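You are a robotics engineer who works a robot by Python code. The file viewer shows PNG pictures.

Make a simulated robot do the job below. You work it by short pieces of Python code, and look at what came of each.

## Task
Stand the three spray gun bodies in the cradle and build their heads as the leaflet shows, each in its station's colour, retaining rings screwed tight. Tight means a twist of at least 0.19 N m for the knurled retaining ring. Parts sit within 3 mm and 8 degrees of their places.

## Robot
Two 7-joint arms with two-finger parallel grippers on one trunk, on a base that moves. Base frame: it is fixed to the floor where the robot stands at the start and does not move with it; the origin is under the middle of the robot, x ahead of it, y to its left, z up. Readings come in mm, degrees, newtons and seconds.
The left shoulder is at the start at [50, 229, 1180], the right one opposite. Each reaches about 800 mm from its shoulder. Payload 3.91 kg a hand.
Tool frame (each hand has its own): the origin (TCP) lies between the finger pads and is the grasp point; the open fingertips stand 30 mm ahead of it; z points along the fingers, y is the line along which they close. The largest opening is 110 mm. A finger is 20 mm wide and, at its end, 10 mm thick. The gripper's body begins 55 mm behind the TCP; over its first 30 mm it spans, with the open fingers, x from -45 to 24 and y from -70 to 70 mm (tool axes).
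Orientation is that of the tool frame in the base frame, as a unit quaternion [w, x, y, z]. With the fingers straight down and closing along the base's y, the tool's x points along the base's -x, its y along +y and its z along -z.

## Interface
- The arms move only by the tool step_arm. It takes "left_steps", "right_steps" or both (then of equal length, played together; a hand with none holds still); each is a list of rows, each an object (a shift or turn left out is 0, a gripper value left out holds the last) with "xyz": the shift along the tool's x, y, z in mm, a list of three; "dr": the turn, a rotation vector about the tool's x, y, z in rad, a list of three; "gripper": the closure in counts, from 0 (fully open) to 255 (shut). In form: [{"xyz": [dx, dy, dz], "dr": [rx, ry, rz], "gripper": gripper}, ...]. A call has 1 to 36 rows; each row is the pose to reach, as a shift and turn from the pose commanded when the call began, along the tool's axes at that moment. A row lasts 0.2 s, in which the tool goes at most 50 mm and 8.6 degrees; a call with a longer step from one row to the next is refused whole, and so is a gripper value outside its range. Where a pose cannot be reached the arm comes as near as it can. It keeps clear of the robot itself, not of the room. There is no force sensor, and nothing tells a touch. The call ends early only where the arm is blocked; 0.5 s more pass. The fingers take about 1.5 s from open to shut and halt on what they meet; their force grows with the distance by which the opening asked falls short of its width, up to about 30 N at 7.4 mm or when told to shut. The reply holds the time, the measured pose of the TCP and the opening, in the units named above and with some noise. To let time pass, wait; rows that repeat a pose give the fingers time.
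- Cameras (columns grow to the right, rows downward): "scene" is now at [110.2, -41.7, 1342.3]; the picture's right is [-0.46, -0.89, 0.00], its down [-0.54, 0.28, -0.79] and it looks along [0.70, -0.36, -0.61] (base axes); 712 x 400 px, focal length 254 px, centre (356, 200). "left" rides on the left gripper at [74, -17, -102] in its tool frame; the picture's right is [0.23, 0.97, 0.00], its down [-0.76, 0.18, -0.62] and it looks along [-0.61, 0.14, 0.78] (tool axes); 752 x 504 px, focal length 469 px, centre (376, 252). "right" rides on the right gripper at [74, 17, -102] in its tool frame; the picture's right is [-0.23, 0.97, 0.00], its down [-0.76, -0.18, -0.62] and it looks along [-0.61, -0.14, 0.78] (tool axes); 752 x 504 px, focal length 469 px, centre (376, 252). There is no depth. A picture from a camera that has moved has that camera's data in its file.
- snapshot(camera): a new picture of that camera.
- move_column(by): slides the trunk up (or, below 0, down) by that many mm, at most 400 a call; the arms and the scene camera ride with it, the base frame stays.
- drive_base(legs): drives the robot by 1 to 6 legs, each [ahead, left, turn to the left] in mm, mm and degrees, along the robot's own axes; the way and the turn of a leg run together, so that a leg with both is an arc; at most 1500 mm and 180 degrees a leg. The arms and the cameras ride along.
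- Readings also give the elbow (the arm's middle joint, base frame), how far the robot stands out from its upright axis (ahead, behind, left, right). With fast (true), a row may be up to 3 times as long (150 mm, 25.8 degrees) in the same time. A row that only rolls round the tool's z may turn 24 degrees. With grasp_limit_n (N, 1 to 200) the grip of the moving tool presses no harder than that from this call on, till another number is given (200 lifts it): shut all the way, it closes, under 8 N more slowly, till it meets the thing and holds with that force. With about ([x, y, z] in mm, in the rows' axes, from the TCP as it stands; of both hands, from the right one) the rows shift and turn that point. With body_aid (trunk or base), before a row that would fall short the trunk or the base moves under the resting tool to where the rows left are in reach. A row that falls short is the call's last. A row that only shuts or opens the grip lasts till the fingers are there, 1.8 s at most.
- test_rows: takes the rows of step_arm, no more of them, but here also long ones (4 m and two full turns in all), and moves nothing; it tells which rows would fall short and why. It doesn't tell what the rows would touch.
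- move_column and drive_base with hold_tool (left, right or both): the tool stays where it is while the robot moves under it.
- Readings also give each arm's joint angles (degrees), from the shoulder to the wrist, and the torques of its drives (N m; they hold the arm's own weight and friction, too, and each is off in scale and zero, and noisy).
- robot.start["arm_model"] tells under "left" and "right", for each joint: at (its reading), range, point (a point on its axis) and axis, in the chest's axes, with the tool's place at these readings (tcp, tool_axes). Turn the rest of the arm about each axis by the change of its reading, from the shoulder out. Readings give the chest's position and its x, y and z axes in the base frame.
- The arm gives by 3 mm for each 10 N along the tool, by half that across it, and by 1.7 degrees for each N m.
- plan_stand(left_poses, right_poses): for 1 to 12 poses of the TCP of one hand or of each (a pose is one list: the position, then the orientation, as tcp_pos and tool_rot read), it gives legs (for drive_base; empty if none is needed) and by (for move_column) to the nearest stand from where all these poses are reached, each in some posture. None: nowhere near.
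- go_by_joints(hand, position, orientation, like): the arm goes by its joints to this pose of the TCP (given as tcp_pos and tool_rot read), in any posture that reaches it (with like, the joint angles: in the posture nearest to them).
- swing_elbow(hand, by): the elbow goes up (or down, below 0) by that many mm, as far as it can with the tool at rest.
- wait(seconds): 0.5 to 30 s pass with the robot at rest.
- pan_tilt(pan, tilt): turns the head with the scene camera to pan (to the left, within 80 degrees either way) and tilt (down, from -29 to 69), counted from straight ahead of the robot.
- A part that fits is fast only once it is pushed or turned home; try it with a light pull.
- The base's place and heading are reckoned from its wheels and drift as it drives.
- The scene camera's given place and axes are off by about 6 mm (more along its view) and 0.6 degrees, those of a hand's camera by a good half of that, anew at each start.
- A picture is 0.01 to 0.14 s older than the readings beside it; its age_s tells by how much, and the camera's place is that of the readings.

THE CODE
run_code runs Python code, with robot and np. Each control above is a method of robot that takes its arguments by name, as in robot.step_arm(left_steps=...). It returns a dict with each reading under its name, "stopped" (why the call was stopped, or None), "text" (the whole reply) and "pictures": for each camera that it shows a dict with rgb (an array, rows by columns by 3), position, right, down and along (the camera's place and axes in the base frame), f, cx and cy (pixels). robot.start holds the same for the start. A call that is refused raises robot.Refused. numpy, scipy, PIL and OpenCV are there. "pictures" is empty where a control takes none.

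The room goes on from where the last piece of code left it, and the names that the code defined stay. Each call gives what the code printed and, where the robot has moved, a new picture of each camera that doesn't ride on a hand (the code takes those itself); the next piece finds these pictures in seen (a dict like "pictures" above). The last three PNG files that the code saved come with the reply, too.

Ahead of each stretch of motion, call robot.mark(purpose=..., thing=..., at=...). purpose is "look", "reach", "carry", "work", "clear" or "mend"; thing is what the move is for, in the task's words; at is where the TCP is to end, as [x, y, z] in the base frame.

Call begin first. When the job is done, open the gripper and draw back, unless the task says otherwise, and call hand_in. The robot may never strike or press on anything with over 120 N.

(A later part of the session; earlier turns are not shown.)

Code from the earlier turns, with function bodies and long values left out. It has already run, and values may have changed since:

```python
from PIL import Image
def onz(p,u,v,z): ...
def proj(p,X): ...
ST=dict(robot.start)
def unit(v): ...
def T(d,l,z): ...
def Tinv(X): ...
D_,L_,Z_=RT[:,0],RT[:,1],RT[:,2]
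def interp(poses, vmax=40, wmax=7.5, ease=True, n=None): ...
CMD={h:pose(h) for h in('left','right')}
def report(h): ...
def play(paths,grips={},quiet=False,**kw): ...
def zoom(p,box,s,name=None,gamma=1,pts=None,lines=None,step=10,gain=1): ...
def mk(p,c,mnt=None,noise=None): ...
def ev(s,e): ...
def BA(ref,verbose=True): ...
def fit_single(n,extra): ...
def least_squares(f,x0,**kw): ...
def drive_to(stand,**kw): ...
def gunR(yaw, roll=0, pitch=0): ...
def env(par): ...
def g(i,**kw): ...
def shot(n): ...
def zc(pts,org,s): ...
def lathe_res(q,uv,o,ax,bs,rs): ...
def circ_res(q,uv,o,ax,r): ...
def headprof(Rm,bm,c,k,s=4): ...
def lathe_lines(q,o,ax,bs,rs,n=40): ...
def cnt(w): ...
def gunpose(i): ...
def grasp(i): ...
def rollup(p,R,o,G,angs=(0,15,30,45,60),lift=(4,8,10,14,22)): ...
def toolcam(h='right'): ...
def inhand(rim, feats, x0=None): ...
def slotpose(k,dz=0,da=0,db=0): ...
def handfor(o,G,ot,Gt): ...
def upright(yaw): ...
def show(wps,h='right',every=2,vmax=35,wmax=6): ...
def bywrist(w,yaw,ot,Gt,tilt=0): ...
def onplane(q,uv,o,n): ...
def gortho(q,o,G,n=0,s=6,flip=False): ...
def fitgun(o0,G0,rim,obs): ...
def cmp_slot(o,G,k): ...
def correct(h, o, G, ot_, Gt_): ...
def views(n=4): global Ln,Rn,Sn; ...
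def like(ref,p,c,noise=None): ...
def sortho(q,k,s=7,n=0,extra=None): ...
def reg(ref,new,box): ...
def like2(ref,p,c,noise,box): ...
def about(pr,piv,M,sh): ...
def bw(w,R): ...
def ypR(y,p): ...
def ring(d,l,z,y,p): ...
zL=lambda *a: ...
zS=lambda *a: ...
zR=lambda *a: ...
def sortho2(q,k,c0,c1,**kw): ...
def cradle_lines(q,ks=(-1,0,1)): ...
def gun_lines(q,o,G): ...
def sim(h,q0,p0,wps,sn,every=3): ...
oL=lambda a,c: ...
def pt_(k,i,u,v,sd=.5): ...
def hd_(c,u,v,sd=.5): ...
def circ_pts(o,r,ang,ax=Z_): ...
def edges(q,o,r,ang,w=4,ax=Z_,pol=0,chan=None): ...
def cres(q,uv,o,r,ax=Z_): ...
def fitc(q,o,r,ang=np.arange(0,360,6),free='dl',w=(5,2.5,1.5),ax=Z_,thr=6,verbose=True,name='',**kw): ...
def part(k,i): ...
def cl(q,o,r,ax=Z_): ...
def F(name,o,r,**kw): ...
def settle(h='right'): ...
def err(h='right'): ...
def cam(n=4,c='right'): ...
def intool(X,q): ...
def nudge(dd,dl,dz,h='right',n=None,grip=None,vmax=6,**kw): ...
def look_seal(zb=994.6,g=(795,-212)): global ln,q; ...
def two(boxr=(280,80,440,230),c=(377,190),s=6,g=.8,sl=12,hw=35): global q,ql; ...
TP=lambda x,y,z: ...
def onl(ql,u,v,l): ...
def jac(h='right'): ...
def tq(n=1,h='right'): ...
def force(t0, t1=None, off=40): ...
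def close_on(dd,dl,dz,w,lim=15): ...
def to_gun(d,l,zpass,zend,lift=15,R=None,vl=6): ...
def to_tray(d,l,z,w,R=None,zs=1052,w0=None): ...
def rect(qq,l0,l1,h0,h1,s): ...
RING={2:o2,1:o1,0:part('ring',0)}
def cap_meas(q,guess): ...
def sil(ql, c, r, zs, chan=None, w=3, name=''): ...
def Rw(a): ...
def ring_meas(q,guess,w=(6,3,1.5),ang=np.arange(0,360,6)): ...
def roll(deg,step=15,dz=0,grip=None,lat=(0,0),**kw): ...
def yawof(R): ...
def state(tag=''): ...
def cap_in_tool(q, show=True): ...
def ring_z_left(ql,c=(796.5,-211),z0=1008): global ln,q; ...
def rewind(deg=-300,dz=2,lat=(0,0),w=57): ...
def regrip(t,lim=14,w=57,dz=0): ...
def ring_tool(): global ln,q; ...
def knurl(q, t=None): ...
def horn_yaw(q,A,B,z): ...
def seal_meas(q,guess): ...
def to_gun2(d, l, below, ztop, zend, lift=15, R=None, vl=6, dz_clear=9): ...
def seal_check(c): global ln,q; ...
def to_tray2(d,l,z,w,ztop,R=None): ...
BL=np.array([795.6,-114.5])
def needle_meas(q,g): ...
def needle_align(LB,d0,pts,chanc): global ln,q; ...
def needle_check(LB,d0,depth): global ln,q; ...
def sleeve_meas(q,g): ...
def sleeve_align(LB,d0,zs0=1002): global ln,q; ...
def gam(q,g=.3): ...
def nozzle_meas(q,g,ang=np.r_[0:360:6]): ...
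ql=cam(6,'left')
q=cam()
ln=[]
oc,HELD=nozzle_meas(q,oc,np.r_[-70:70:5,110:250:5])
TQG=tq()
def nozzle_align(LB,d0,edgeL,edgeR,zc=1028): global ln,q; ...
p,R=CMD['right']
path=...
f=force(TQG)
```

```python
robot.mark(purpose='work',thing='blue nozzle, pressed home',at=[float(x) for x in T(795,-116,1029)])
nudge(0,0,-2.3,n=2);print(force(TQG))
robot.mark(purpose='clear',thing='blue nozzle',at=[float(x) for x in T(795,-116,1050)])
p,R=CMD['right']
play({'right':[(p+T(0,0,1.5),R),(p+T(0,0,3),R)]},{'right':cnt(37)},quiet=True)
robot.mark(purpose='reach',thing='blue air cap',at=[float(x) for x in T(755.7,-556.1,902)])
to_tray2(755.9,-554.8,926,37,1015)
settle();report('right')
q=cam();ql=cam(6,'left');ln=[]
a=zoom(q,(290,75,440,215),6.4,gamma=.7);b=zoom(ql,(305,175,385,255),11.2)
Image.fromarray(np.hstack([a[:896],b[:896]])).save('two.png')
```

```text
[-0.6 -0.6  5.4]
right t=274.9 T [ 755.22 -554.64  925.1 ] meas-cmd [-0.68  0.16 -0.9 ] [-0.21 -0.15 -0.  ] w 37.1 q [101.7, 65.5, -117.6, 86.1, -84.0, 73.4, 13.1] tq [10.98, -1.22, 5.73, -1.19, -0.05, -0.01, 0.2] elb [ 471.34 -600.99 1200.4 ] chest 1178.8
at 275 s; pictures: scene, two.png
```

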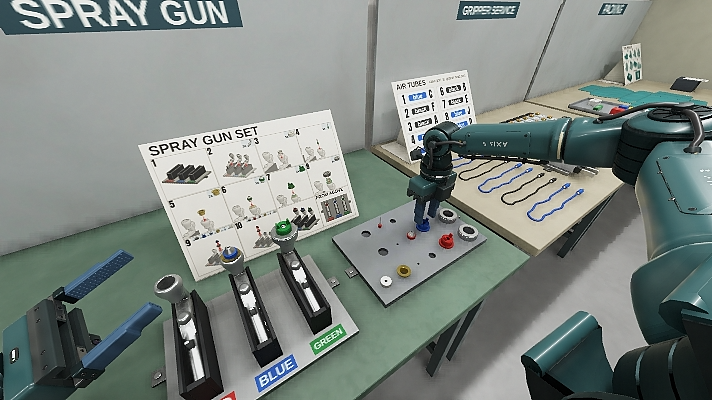

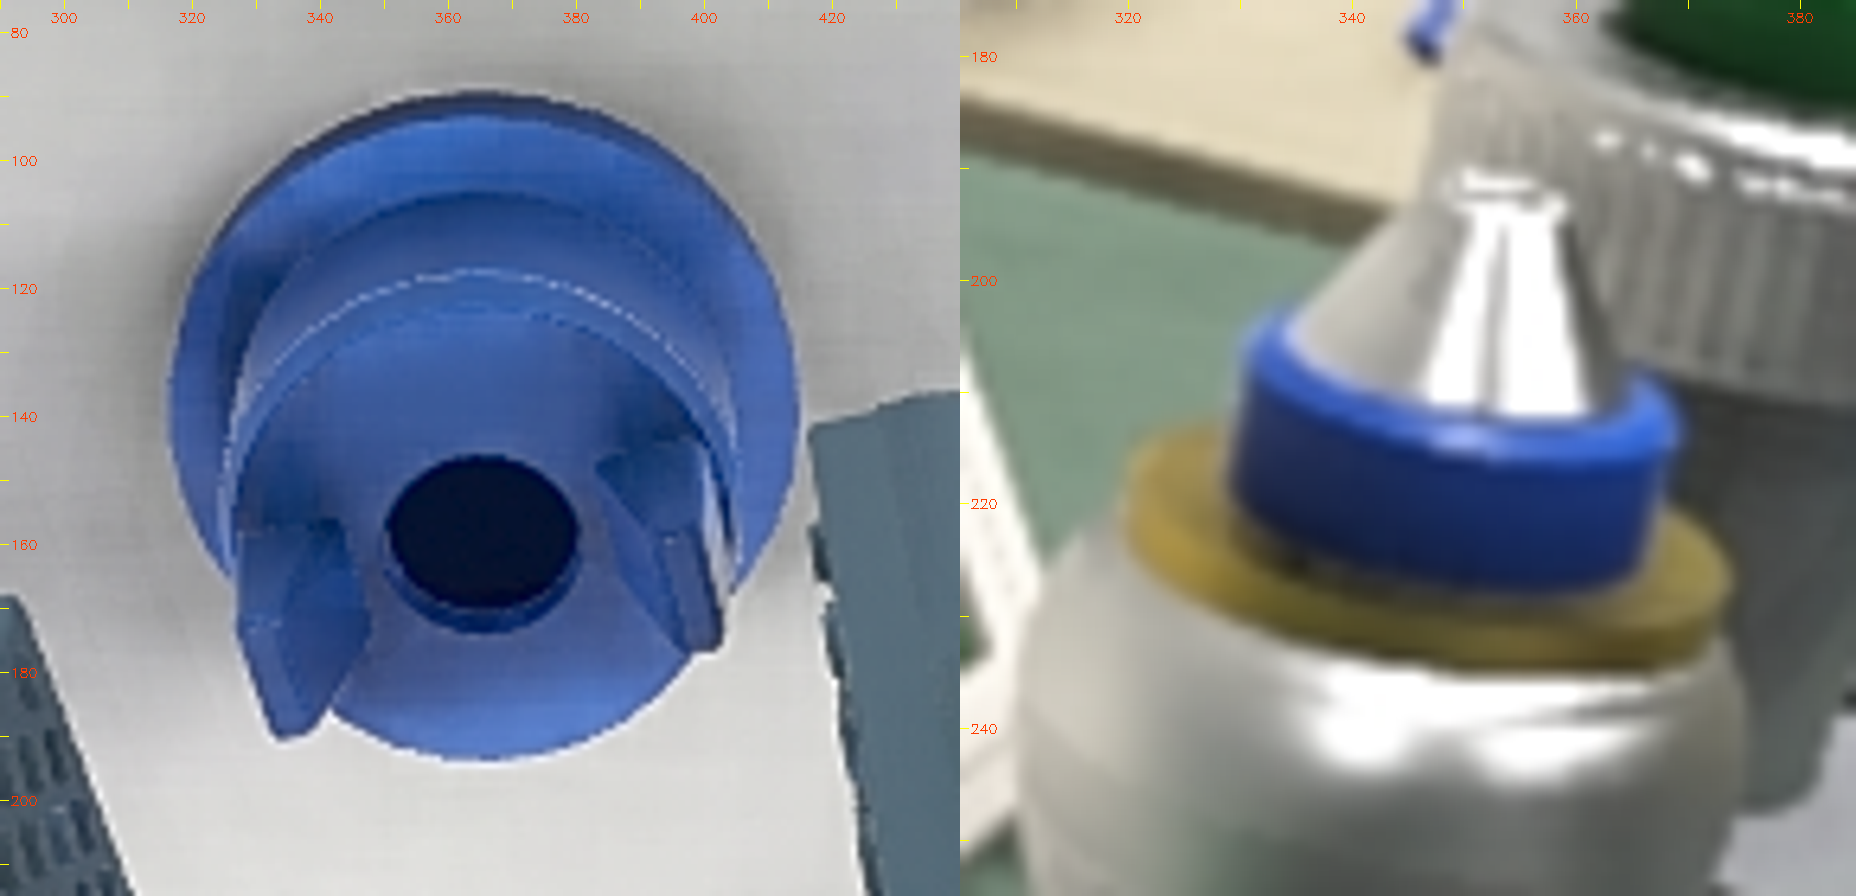

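```python
horn_yaw(q,[(327.2,172.6),(333.2,171.8),(338.8,189.8),(333,190.8)],[(391.6,159),(396.6,158.2),(403,175.5),(398,177)],893)
def cap_meas(q,guess,w=(7,3,1.5)):
    oh,rh=F('hole',guess,5.2,free='dl',ang=np.r_[-100:100:5],pol=1,w=w)
    ot,rt=F('top',oh,13.08,free='dl',ang=np.r_[145:225:4],w=(3,2,1.5))
    t=intool(oh,q);print('in tool',t);return oh,t
ln=[];oh,t=cap_meas(q,T(755.7,-556.1,883.3))
p,R=CMD['right'];lat=R@np.array([t[0],t[1]+.25,0])*.85
path=interp([(p,R),(p+lat-12*Z_,R),(p+lat-(t[2]-18.8)*Z_,R)],8,ease=False)
TQ0=tq()
play({'right':path+[path[-1]]},{'right':[cnt(37)]*len(path)+[255]},grasp_limit_n=20);print(force(TQ0))
q=cam();ln=[];oh,HELD=cap_meas(q,oh)
zoom(q,(290,105,435,255),6,'r.png',lines=ln,gamma=.7)
assert 26<ST['right_width']<29 and abs(HELD[0])<3
robot.mark(purpose='carry',thing='blue air cap to the blue gun',at=[float(x) for x in T(BL[0],BL[1],1035)])
to_gun2(795.2-HELD[0],-115.2,37,1015,1053,lift=8,vl=8)
settle();report('right');TQG=tq()
two(boxr=(270,70,450,240),c=(350,195),hw=55,s=5.3)
```

```text
mid [ 755.62 -555.88  893.  ] span 21.3 yaw 0.5 (ccw from above)
hole [ 755.66 -555.95  883.3 ] r 5.20 n 34/40 med 0.04
top [ 755.65 -555.86  883.3 ] r 13.08 n 20/20 med 0.03
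in tool [ 0.33  1.16 41.81]
right t=276.7 T [ 755.91 -557.26  902.  ] meas-cmd [-0.27 -1.26 -0.99] [-0.21 -0.15 -0.  ] w 27.1 q [98.5, 64.6, -118.0, 84.5, -84.4, 70.2, 12.6] tq [11.1, -0.69, 5.49, -1.26, -0.03, -0.03, 0.17] elb [ 473.46 -600.68 1190.2 ] chest 1178.8
[-0.   0.1  0.5]
hole [ 755.46 -557.    883.3 ] r 5.20 n 36/40 med 0.05
top [ 755.28 -557.    883.3 ] r 13.08 n 20/20 med 0.01
in tool [-0.49 -0.33 18.7 ]
right t=281.1 T [ 794.19 -116.48 1052.7 ] meas-cmd [-1.5  -1.28 -1.3 ] [-0.21 -0.15 -0.  ] w 27.1 q [110.5, 9.4, -105.5, 81.7, -68.2, 81.9, 62.5] tq [14.51, 2.66, 5.3, -2.38, -0.06, -0.01, 0.21] elb [ 641.14 -370.45 1278.2 ] chest 1174.7
at 281 s; pictures: scene, r.png, two.png
```

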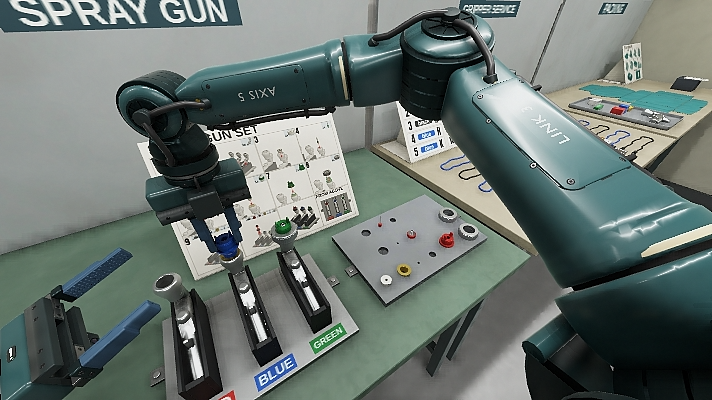

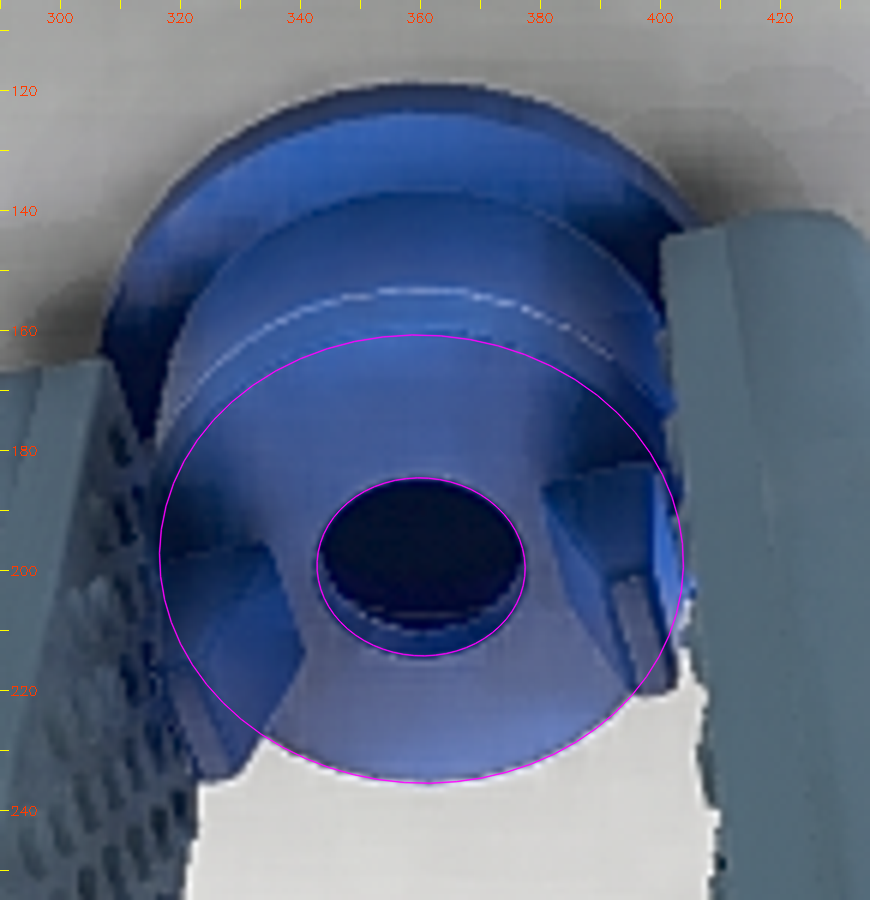

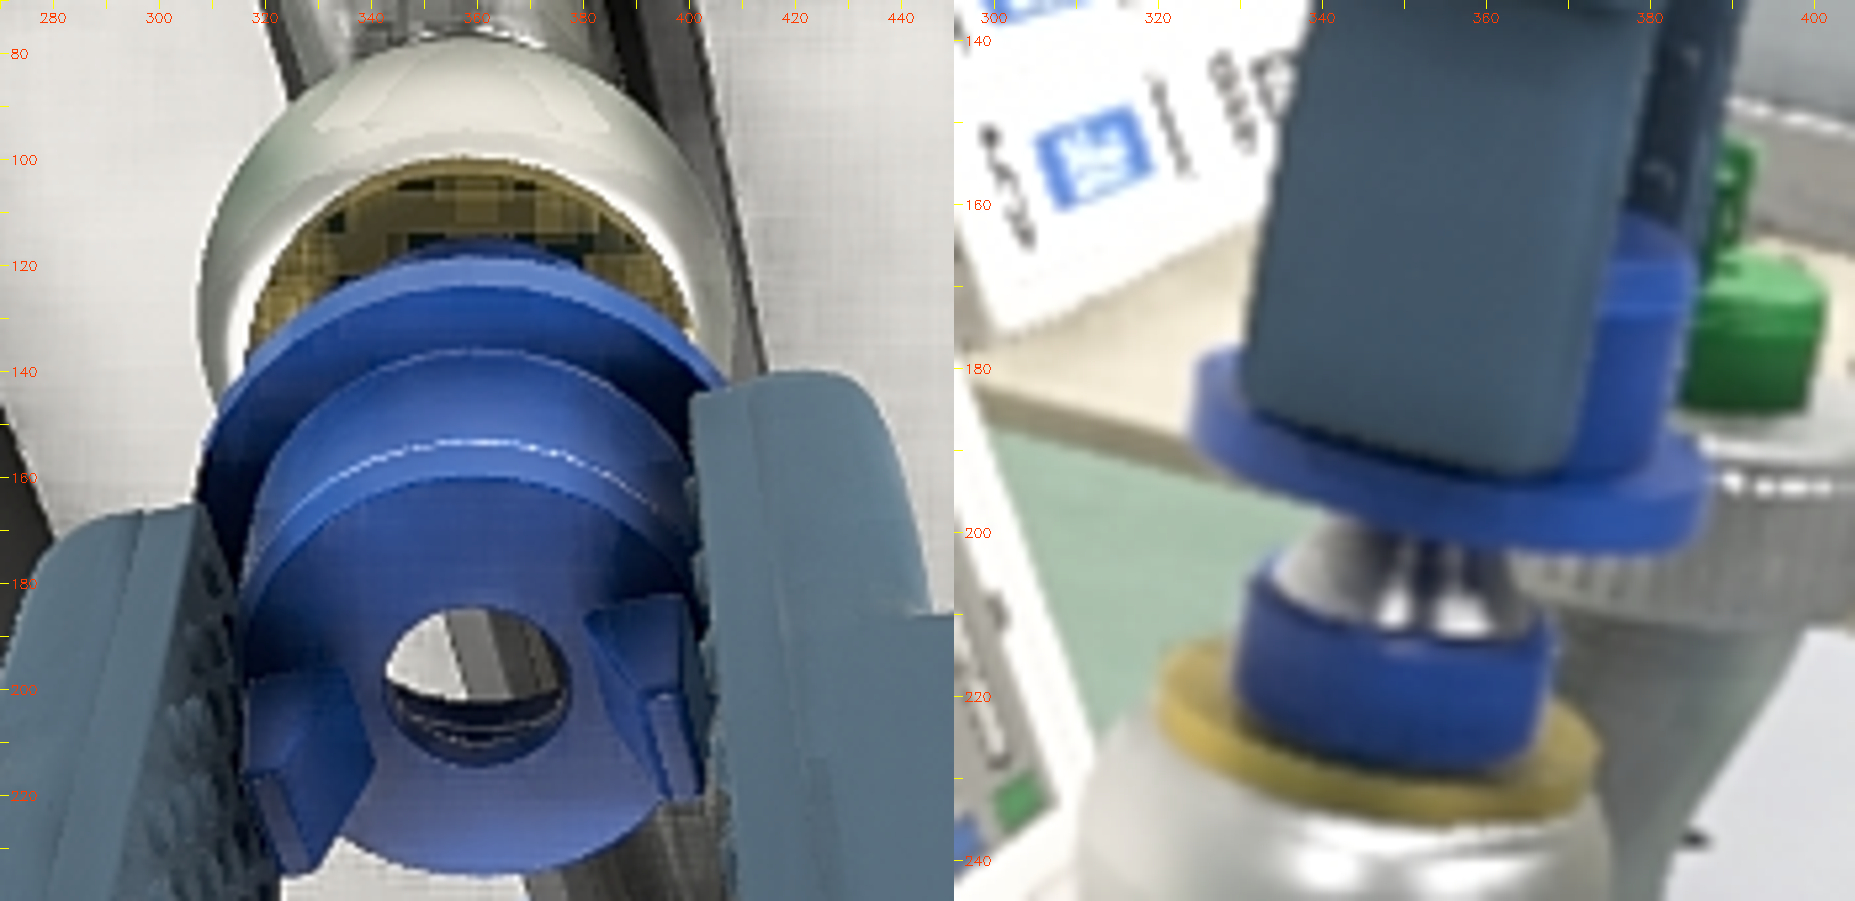

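```python
def cap_align(LB,d0,ch):
    global q,ln
    qR=q;ln=[];p,R=q['tcp'];hp=p+R@HELD
    fb,_=F('sleeve flange bot',T(*Tinv(hp)[:2],995.2),15.55,free='dl',ang=np.r_[-45:75:3],chan=(0,0,1),w=(7,4,2.5,1.5));dl=Tinv(fb-hp)[1]
    q=ql;ln=[]
    cb,_=F('cap bottom',T(d0,LB-dl,1015),17.8,free='dz',ang=np.r_[10:60:4,110:175:4],chan=ch,w=(5,3,2,1.5))
    dc=sil(ql,(Tinv(cb)[0],LB-dl),17.8,cb[2]+np.arange(1,3.3,.5),chan=ch,name='cap',w=2)
    dn=sil(ql,(d0,LB),11,np.arange(999,1004,1),chan=ch,name='nozzle',w=2.5)
    f2,_=F('flange bot',T(d0,LB,995.2),15.55,free='dz',ang=np.r_[0:180:5],chan=(-1,-1,2),w=(3,2,1.5),thr=2)
    c=proj(ql,f2).astype(int);zoom(q,(c[0]-35,c[1]-65,c[0]+50,c[1]+20),10,'l.png',lines=ln)
    q=qR;ln=[];gap=(cb-f2)[2];u=unit(q['position']-fb)
    fb,_=F('sleeve flange bot',fb+(hp[2]-17.5-gap-fb[2])*u/u[2],15.55,free='dl',ang=np.r_[-45:75:3],chan=(0,0,1),w=(2.5,1.5))
    print('need R',Tinv(fb-hp),'L: nozzle',dn-dc,'flange',Tinv(f2)[0]-dc,'gap to flange top',gap-2.6)
    zoom(q,(290,75,435,245),5,'r.png',lines=ln)
cap_align(-115.8,795,(2,1,-2))
```

```text
sleeve flange bot [ 794.59 -115.36  995.2 ] r 15.55 n 40/40 med 0.04
cap bottom [ 794.34 -116.67 1014.91] r 17.80 n 26/30 med 0.11
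cap d 794.60 r 17.60 [ 0.28  0.26  0.26  0.21 -0.02]
nozzle d 795.49 r 10.58 [0.49 0.49 0.52 0.58 0.48]
flange bot [ 796.01 -115.8   995.17] r 15.55 n 27/36 med 0.09
sleeve flange bot [ 795.11 -115.58  996.75] r 15.55 n 40/40 med 0.05
need R [  1.36   0.64 -37.25] L: nozzle 0.8929784135681302 flange 1.419120969134383 gap to flange top 17.145963143035395
at 281 s; pictures: l.png, r.png
```

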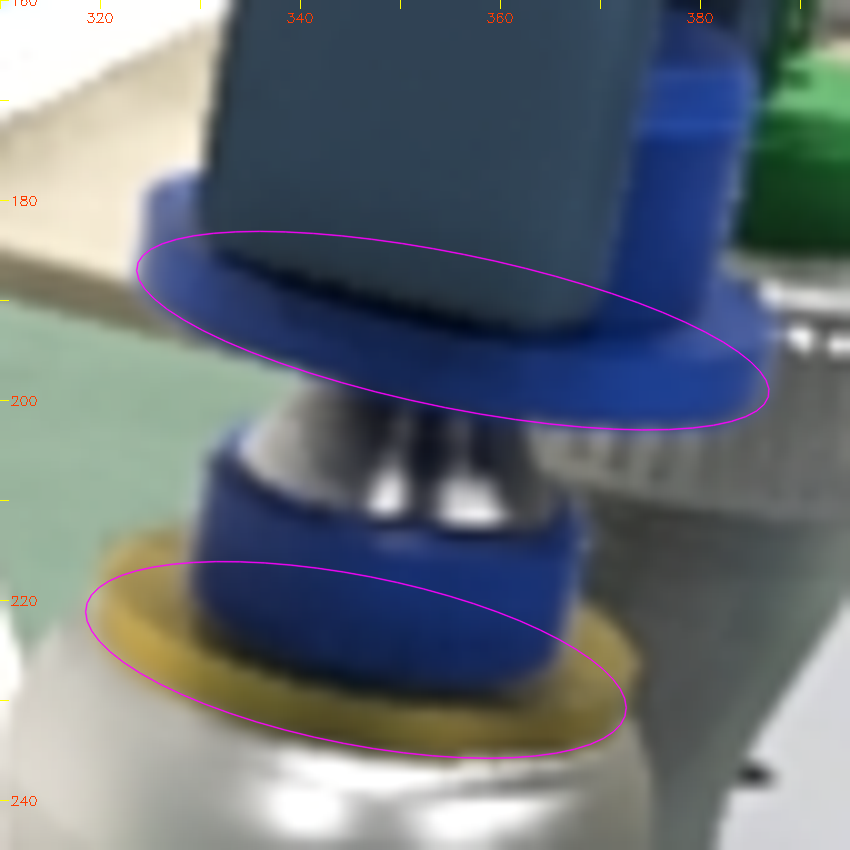

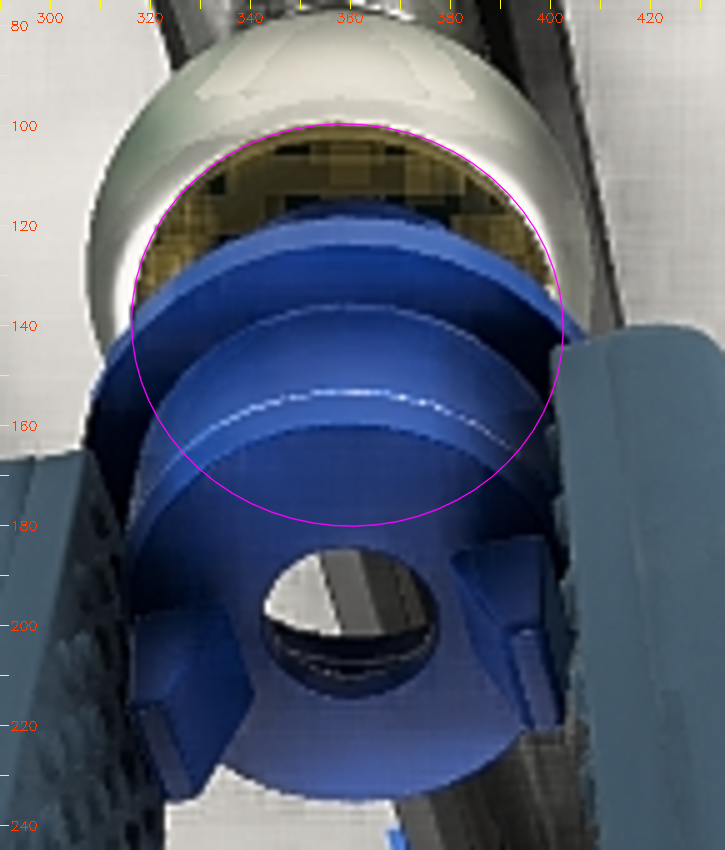

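```python
p,R=CMD['right']
path=interp([(p,R),(p+T(1.0,.4,-5),R),(p+T(1.0,.4,-18),R)],3.3,ease=False)
play({'right':path},quiet=True);report('right');print(force(TQG))
two(boxr=(270,70,450,250),c=(350,210),hw=50,s=5)
```

```text
right t=282.4 T [ 795.99 -115.55 1034.9 ] meas-cmd [-0.71 -0.75 -1.1 ] [-0.21 -0.15 -0.  ] w 27.1 q [109.6, 8.8, -107.5, 81.7, -68.6, 79.6, 62.4] tq [13.03, 2.58, 4.69, -2.56, -0.3, -0.24, 0.16] elb [ 642.63 -371.1  1275.7 ] chest 1174.8
[-1.4 -0.5  3. ]
at 282 s; pictures: scene, two.png
```

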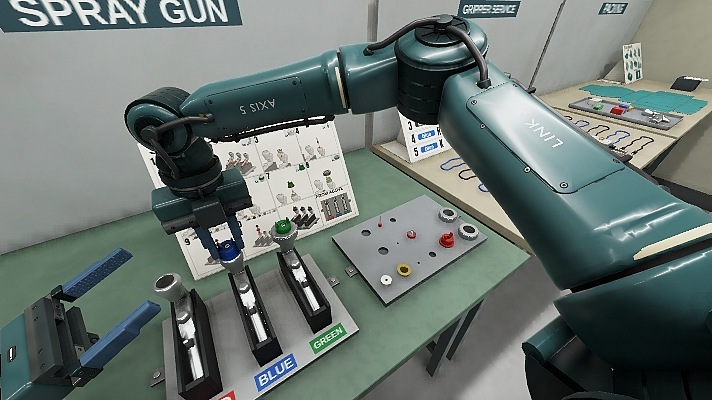

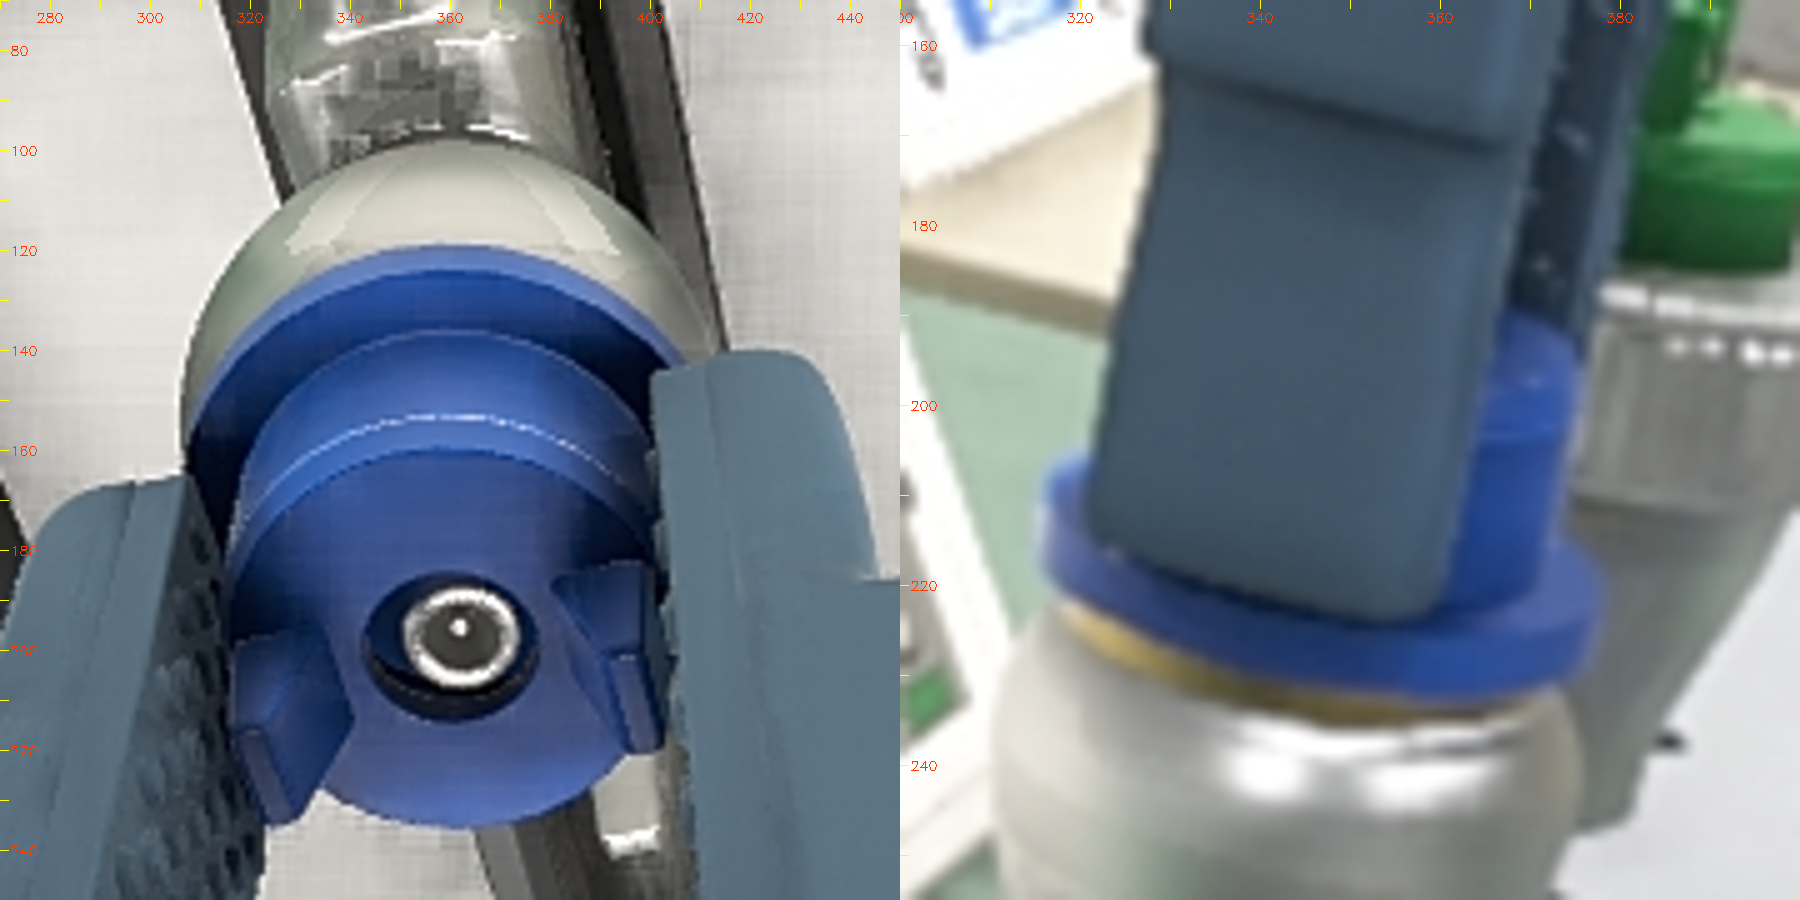

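```python
robot.mark(purpose='clear',thing='blue air cap',at=[float(x) for x in T(796.5,-115,1060)])
p,R=CMD['right']
play({'right':[(p+T(0,0,1),R),(p+T(0,0,2),R)]},{'right':cnt(40)},quiet=True)
c=Tinv(RING[1])
robot.mark(purpose='reach',thing='knurled retaining ring for the blue gun',at=[float(x) for x in T(c[0],c[1],898)])
to_tray2(c[0]+.5,c[1]+.6,916,57,1026,R=Rw(-90))
settle();report('right')
q=cam();ql=cam(6,'left');ln=[]
oh,t=ring_meas(q,RING[1],w=(10,5,2.5,1.5))
a=zoom(q,(260,50,470,250),4.5,lines=ln[1:]);b=zoom(ql,(305,165,395,255),10)
Image.fromarray(np.hstack([a[:900],b[:900]])).save('two.png')
```

```text
right t=288.9 T [ 745.72 -640.41  916.5 ] meas-cmd [ 0.2  -1.61  0.5 ] [ 0.09 -0.07  0.2 ] w 57.3 q [93.3, 68.8, -108.4, 72.2, -83.9, 75.8, -93.0] tq [10.43, 0.6, 5.4, -1.31, -0.02, 0.0, 0.2] elb [ 456.79 -606.63 1177.3 ] chest 1176.4
ring hole [ 745.89 -639.31  881.4 ] r 14.48 n 60/60 med 0.07
ring hole [ 745.98 -638.96  882.1 ] r 14.48 n 60/60 med 0.06
in tool [ 1.38  0.22 34.4 ]
at 289 s; pictures: scene, two.png
```

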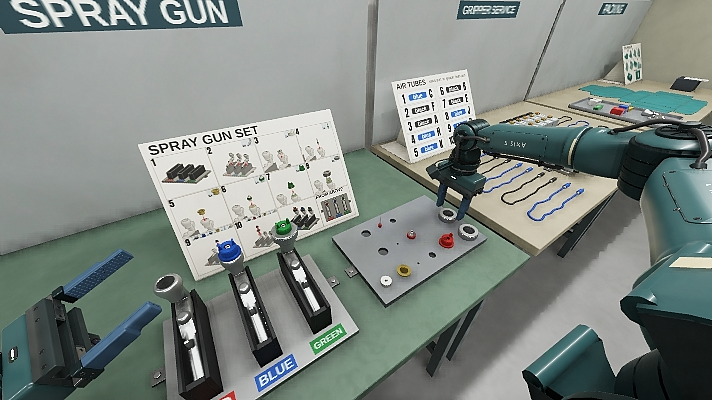

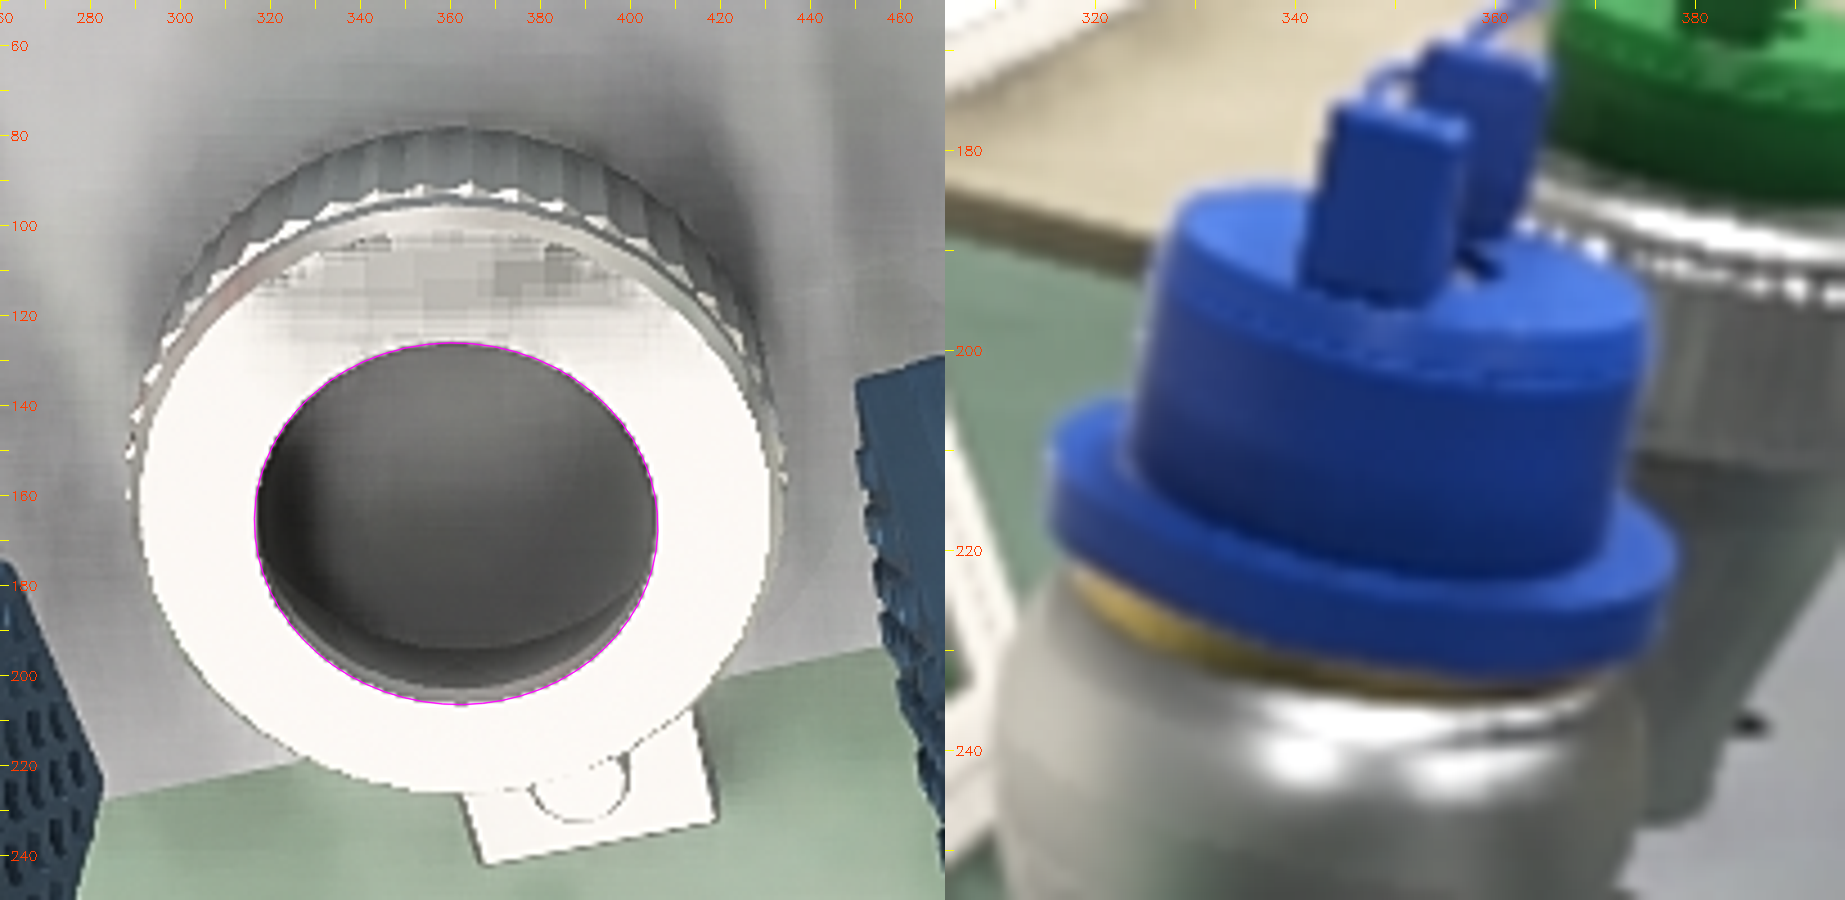

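```python
p,R=CMD['right'];lat=R@np.array([t[0],t[1]+.25,0])*.9
play({'right':interp([(p,R),(p+lat-8*Z_,R),(p+lat-(t[2]-17)*Z_,R)],7,ease=False)},quiet=True);report('right')
q=cam();ln=[];oh,t=ring_meas(q,oh)
assert np.abs(t[:2]).max()<2.5 and 15<t[2]<19.5
regrip(t*.8,lim=18)
q=cam();ln=[];oh,HELD=ring_meas(q,oh);print(ST['right_width'])
assert 44<ST['right_width']<49
robot.mark(purpose='carry',thing='retaining ring to the blue gun',at=[float(x) for x in T(796,-115,1026)])
to_gun2(796.6+HELD[0],-115.0,34,1026,1047,lift=8,vl=8,R=Rw(-180))
settle();report('right');TQG=tq()
two(boxr=(260,80,470,280),c=(352,195),hw=60,s=4.5)
```

```text
right t=289.8 T [ 746.77 -637.93  898.7 ] meas-cmd [ 0.83 -0.38  0.1 ] [ 0.09 -0.07  0.2 ] w 57.3 q [90.9, 68.0, -108.7, 71.6, -83.8, 73.3, -92.9] tq [10.89, 0.55, 5.29, -1.39, -0.05, -0.08, 0.23] elb [ 459.83 -604.42 1172.1 ] chest 1176.4
ring hole [ 746.5  -639.35  882.1 ] r 14.48 n 60/60 med 0.09
ring hole [ 746.63 -638.89  882.87] r 14.48 n 60/60 med 0.05
in tool [-0.99 -0.16 15.83]
ring hole [ 746.01 -639.17  882.87] r 14.48 n 60/60 med 0.04
ring hole [ 745.98 -639.27  882.7 ] r 14.48 n 60/60 med 0.03
in tool [ 0.67 -0.24 16.  ]
46.5
right t=296.4 T [ 796.8  -117.91 1046.7 ] meas-cmd [-0.47 -2.91 -0.3 ] [-0.13  0.09  0.11] w 46.5 q [102.6, 10.6, -96.3, 81.4, -77.2, 88.1, -115.7] tq [14.56, 2.0, 5.79, -1.68, 0.01, 0.02, 0.21] elb [ 648.03 -379.71 1243.3 ] chest 1176.3
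at 296 s; pictures: scene, two.png
```

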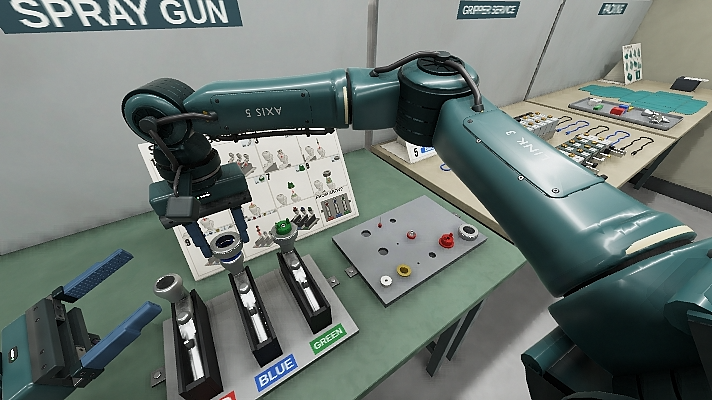

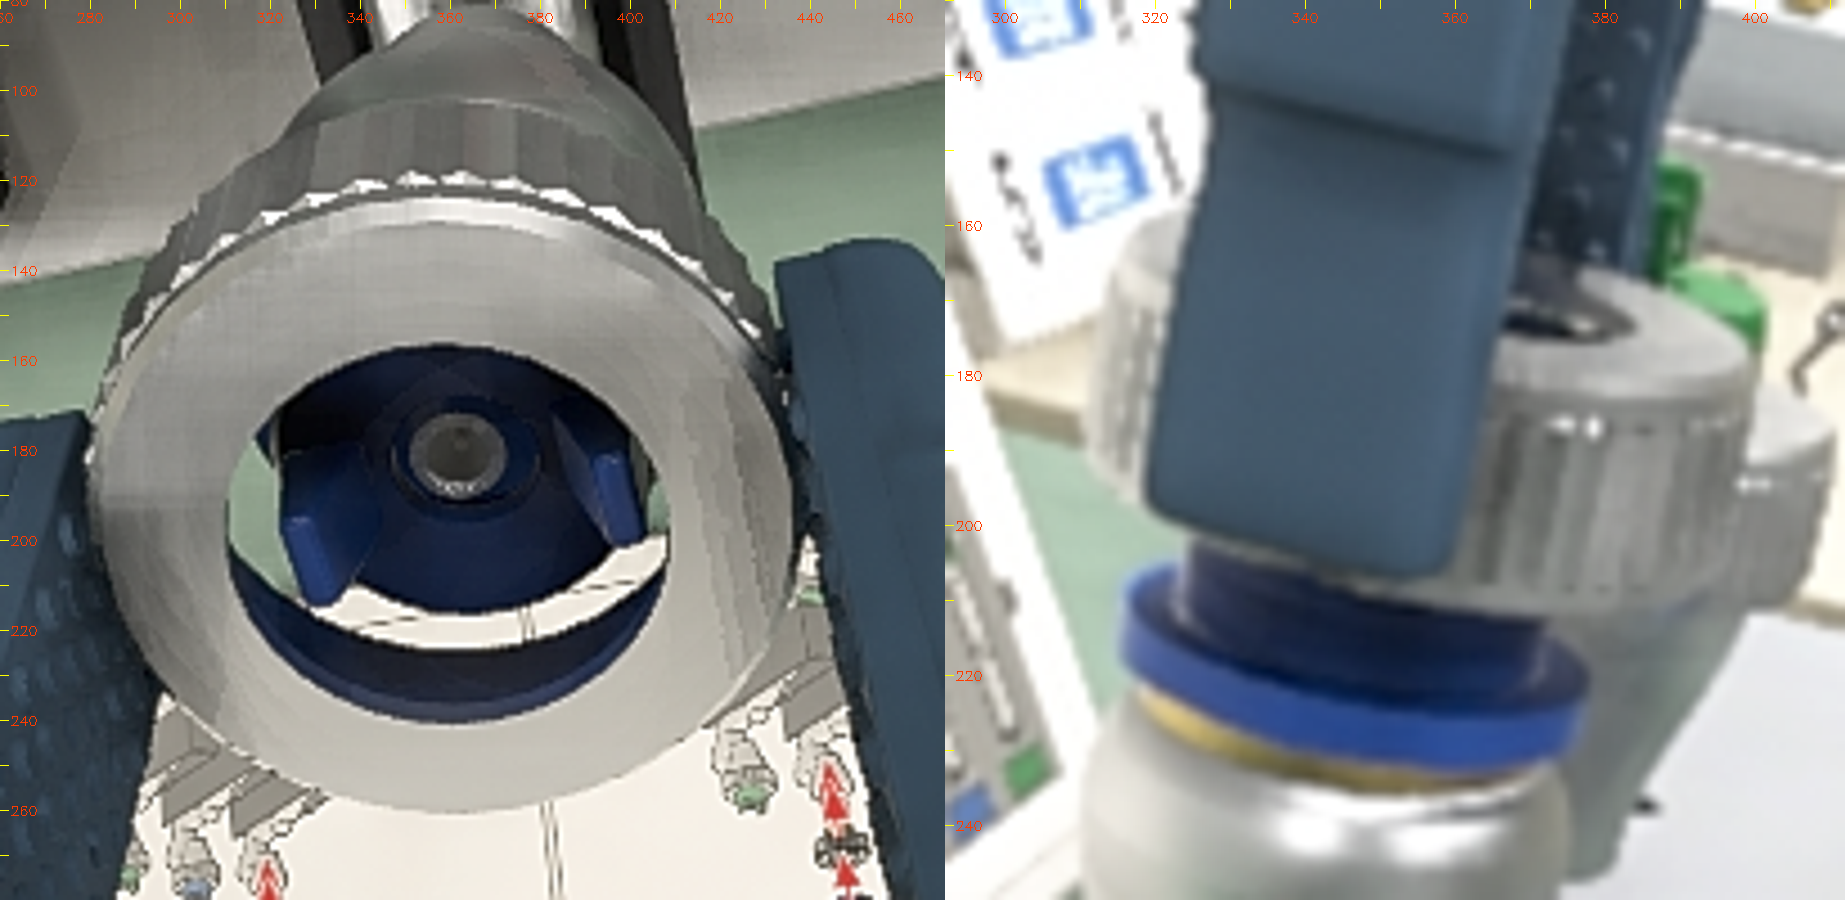

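```python
def ring_align(LB,d0,ch,tipuv):
    global q,ln
    qR=q;q=ql;ln=[]
    dr=sil(ql,(d0,LB),23.7,np.arange(1016,1025,1.5),name='ring',w=2.5)
    dc=sil(ql,(d0,LB),17.8,np.arange(998.5,1001,.5),chan=ch,name='cap flange',w=2)
    dh=sil(ql,(d0,LB),18.7,np.arange(984,991,1.5),name='head',w=2)
    cb,_=F('cap bottom',T(dc,LB,997.8),17.8,free='z',ang=np.r_[10:170:4],chan=ch,w=(3,2,1.5))
    rb,_=F('ring bottom',T(dr,LB,1013),23.3,free='z',ang=np.r_[95:140:2],w=(5,3,2,1.5),pol=-1)
    ln.append(cl(q,rb+16.3*Z_,22.7))
    c=proj(ql,cb).astype(int);zoom(q,(c[0]-45,c[1]-75,c[0]+65,c[1]+25),9,'l.png',lines=ln)
    gap=(rb-cb)[2]+16.3-17.5
    q=qR;ln=[];p,R=q['tcp'];hp=p+R@HELD
    nt,_=F('nozzle tip',onz(q,*tipuv,hp[2]-gap),3.45,free='dl',pol=-1,w=(3,2,1.5))
    ct,_=F('cap top',nt,13.08,free='dl',ang=np.r_[-38:25:3],pol=1,w=(5,2.5,1.5))
    print('gap top',gap,'need R tip',Tinv(nt-hp),'cap',Tinv(ct-hp),'L: cap',dc-dr,'head',dh-dr,'ring bottom over cap bottom',(rb-cb)[2])
    zoom(q,(290,135,435,255),6,'r.png',lines=ln,gamma=.7)
ring_align(-115.8,795,(2,1,-2),(361.7,181))
```

```text
ring d 794.94 r 23.84 [-0.12 -0.19 -0.4   0.77  0.05 -0.  ]
cap flange d 796.18 r 17.64 [1.14 1.16 1.18 1.18 1.21]
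head d 795.98 r 18.63 [ 1.15  0.28 -0.23  1.09  0.98]
cap bottom [ 796.18 -115.8   997.85] r 17.80 n 33/40 med 0.12
ring bottom [ 794.94 -115.8  1011.64] r 23.30 n 18/23 med 0.13
nozzle tip [ 796.7  -117.86 1018.11] r 3.45 n 57/60 med 0.07
cap top [ 797.18 -117.52 1018.11] r 13.08 n 21/21 med 0.05
gap top 12.593971706158118 need R tip [  0.6    0.33 -12.59] cap [  1.08   0.66 -12.59] L: cap 1.2426276989867802 head 1.0407332508140144 ring bottom over cap bottom 13.793971706158118
at 296 s; pictures: l.png, r.png
```

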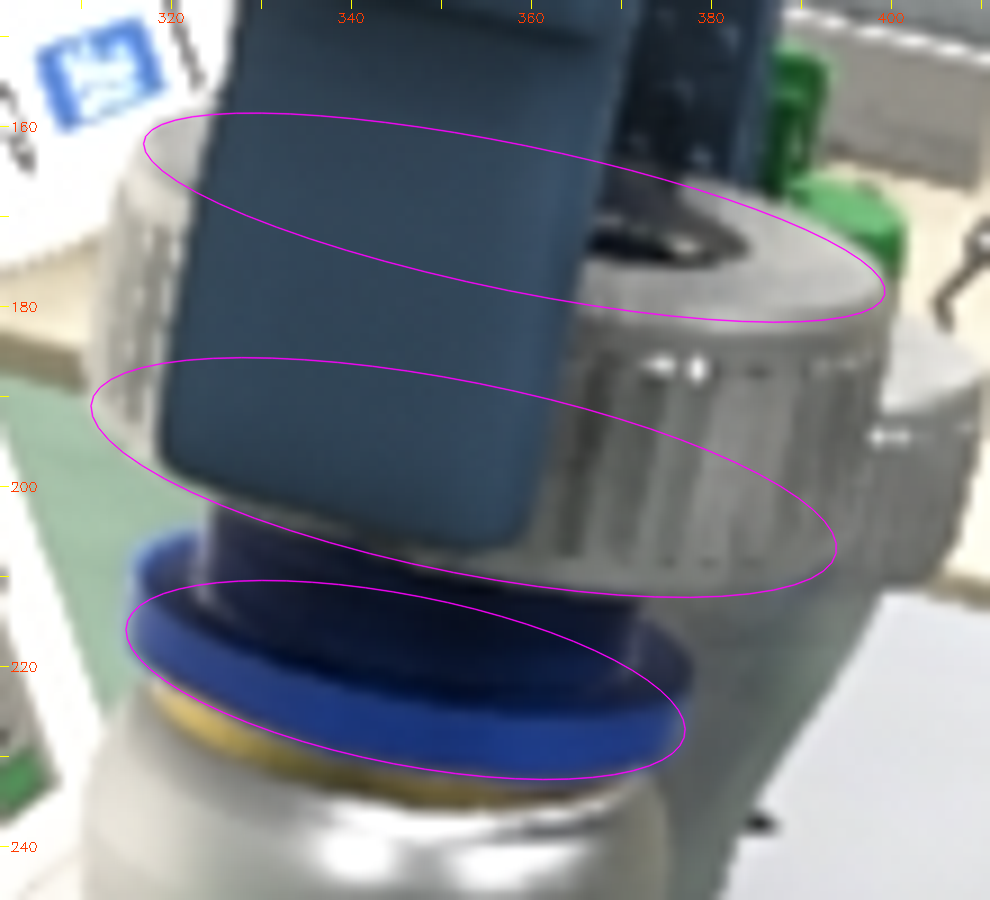

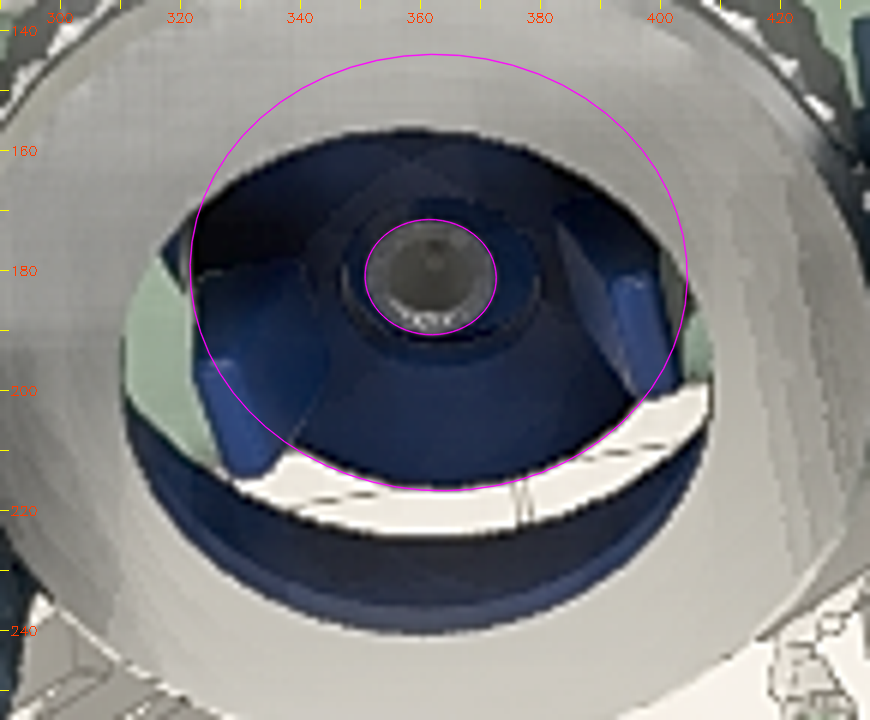

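```python
p,R=CMD['right']
path=interp([(p,R),(p+T(.9,.55,-5),R),(p+T(.9,.55,-18),R)],4,ease=False)+[(p+T(.9,.55,-20),R),(p+T(.9,.55,-21),R)]
play({'right':path},quiet=True);state()
f=force(TQG,off=25)
if f[2]<2: nudge(0,0,-1.5,n=1);state()
two(boxr=(260,80,470,280),c=(350,210),hw=55,s=4.5);ln=[];cap_in_tool(q)
```

```text
t=298.0 cmd [ 798.2 -114.5 1026. ] meas [ 797.5 -115.7 1026.8] yaw -180.0 lag 0.11 q7 -115.4 tq7 0.24 F [-0.9 -1.7  5.2] w 46.5
tip [ 796.83 -115.9  1017.11] r 3.45 n 16/60 med 0.27
tip [ 796.46 -116.69 1017.11] r 3.45 n 57/60 med 0.04
[ 0.66 -0.21  9.69] [ 1.03 -1.01  9.7 ]
at 298 s; pictures: scene, two.png
```

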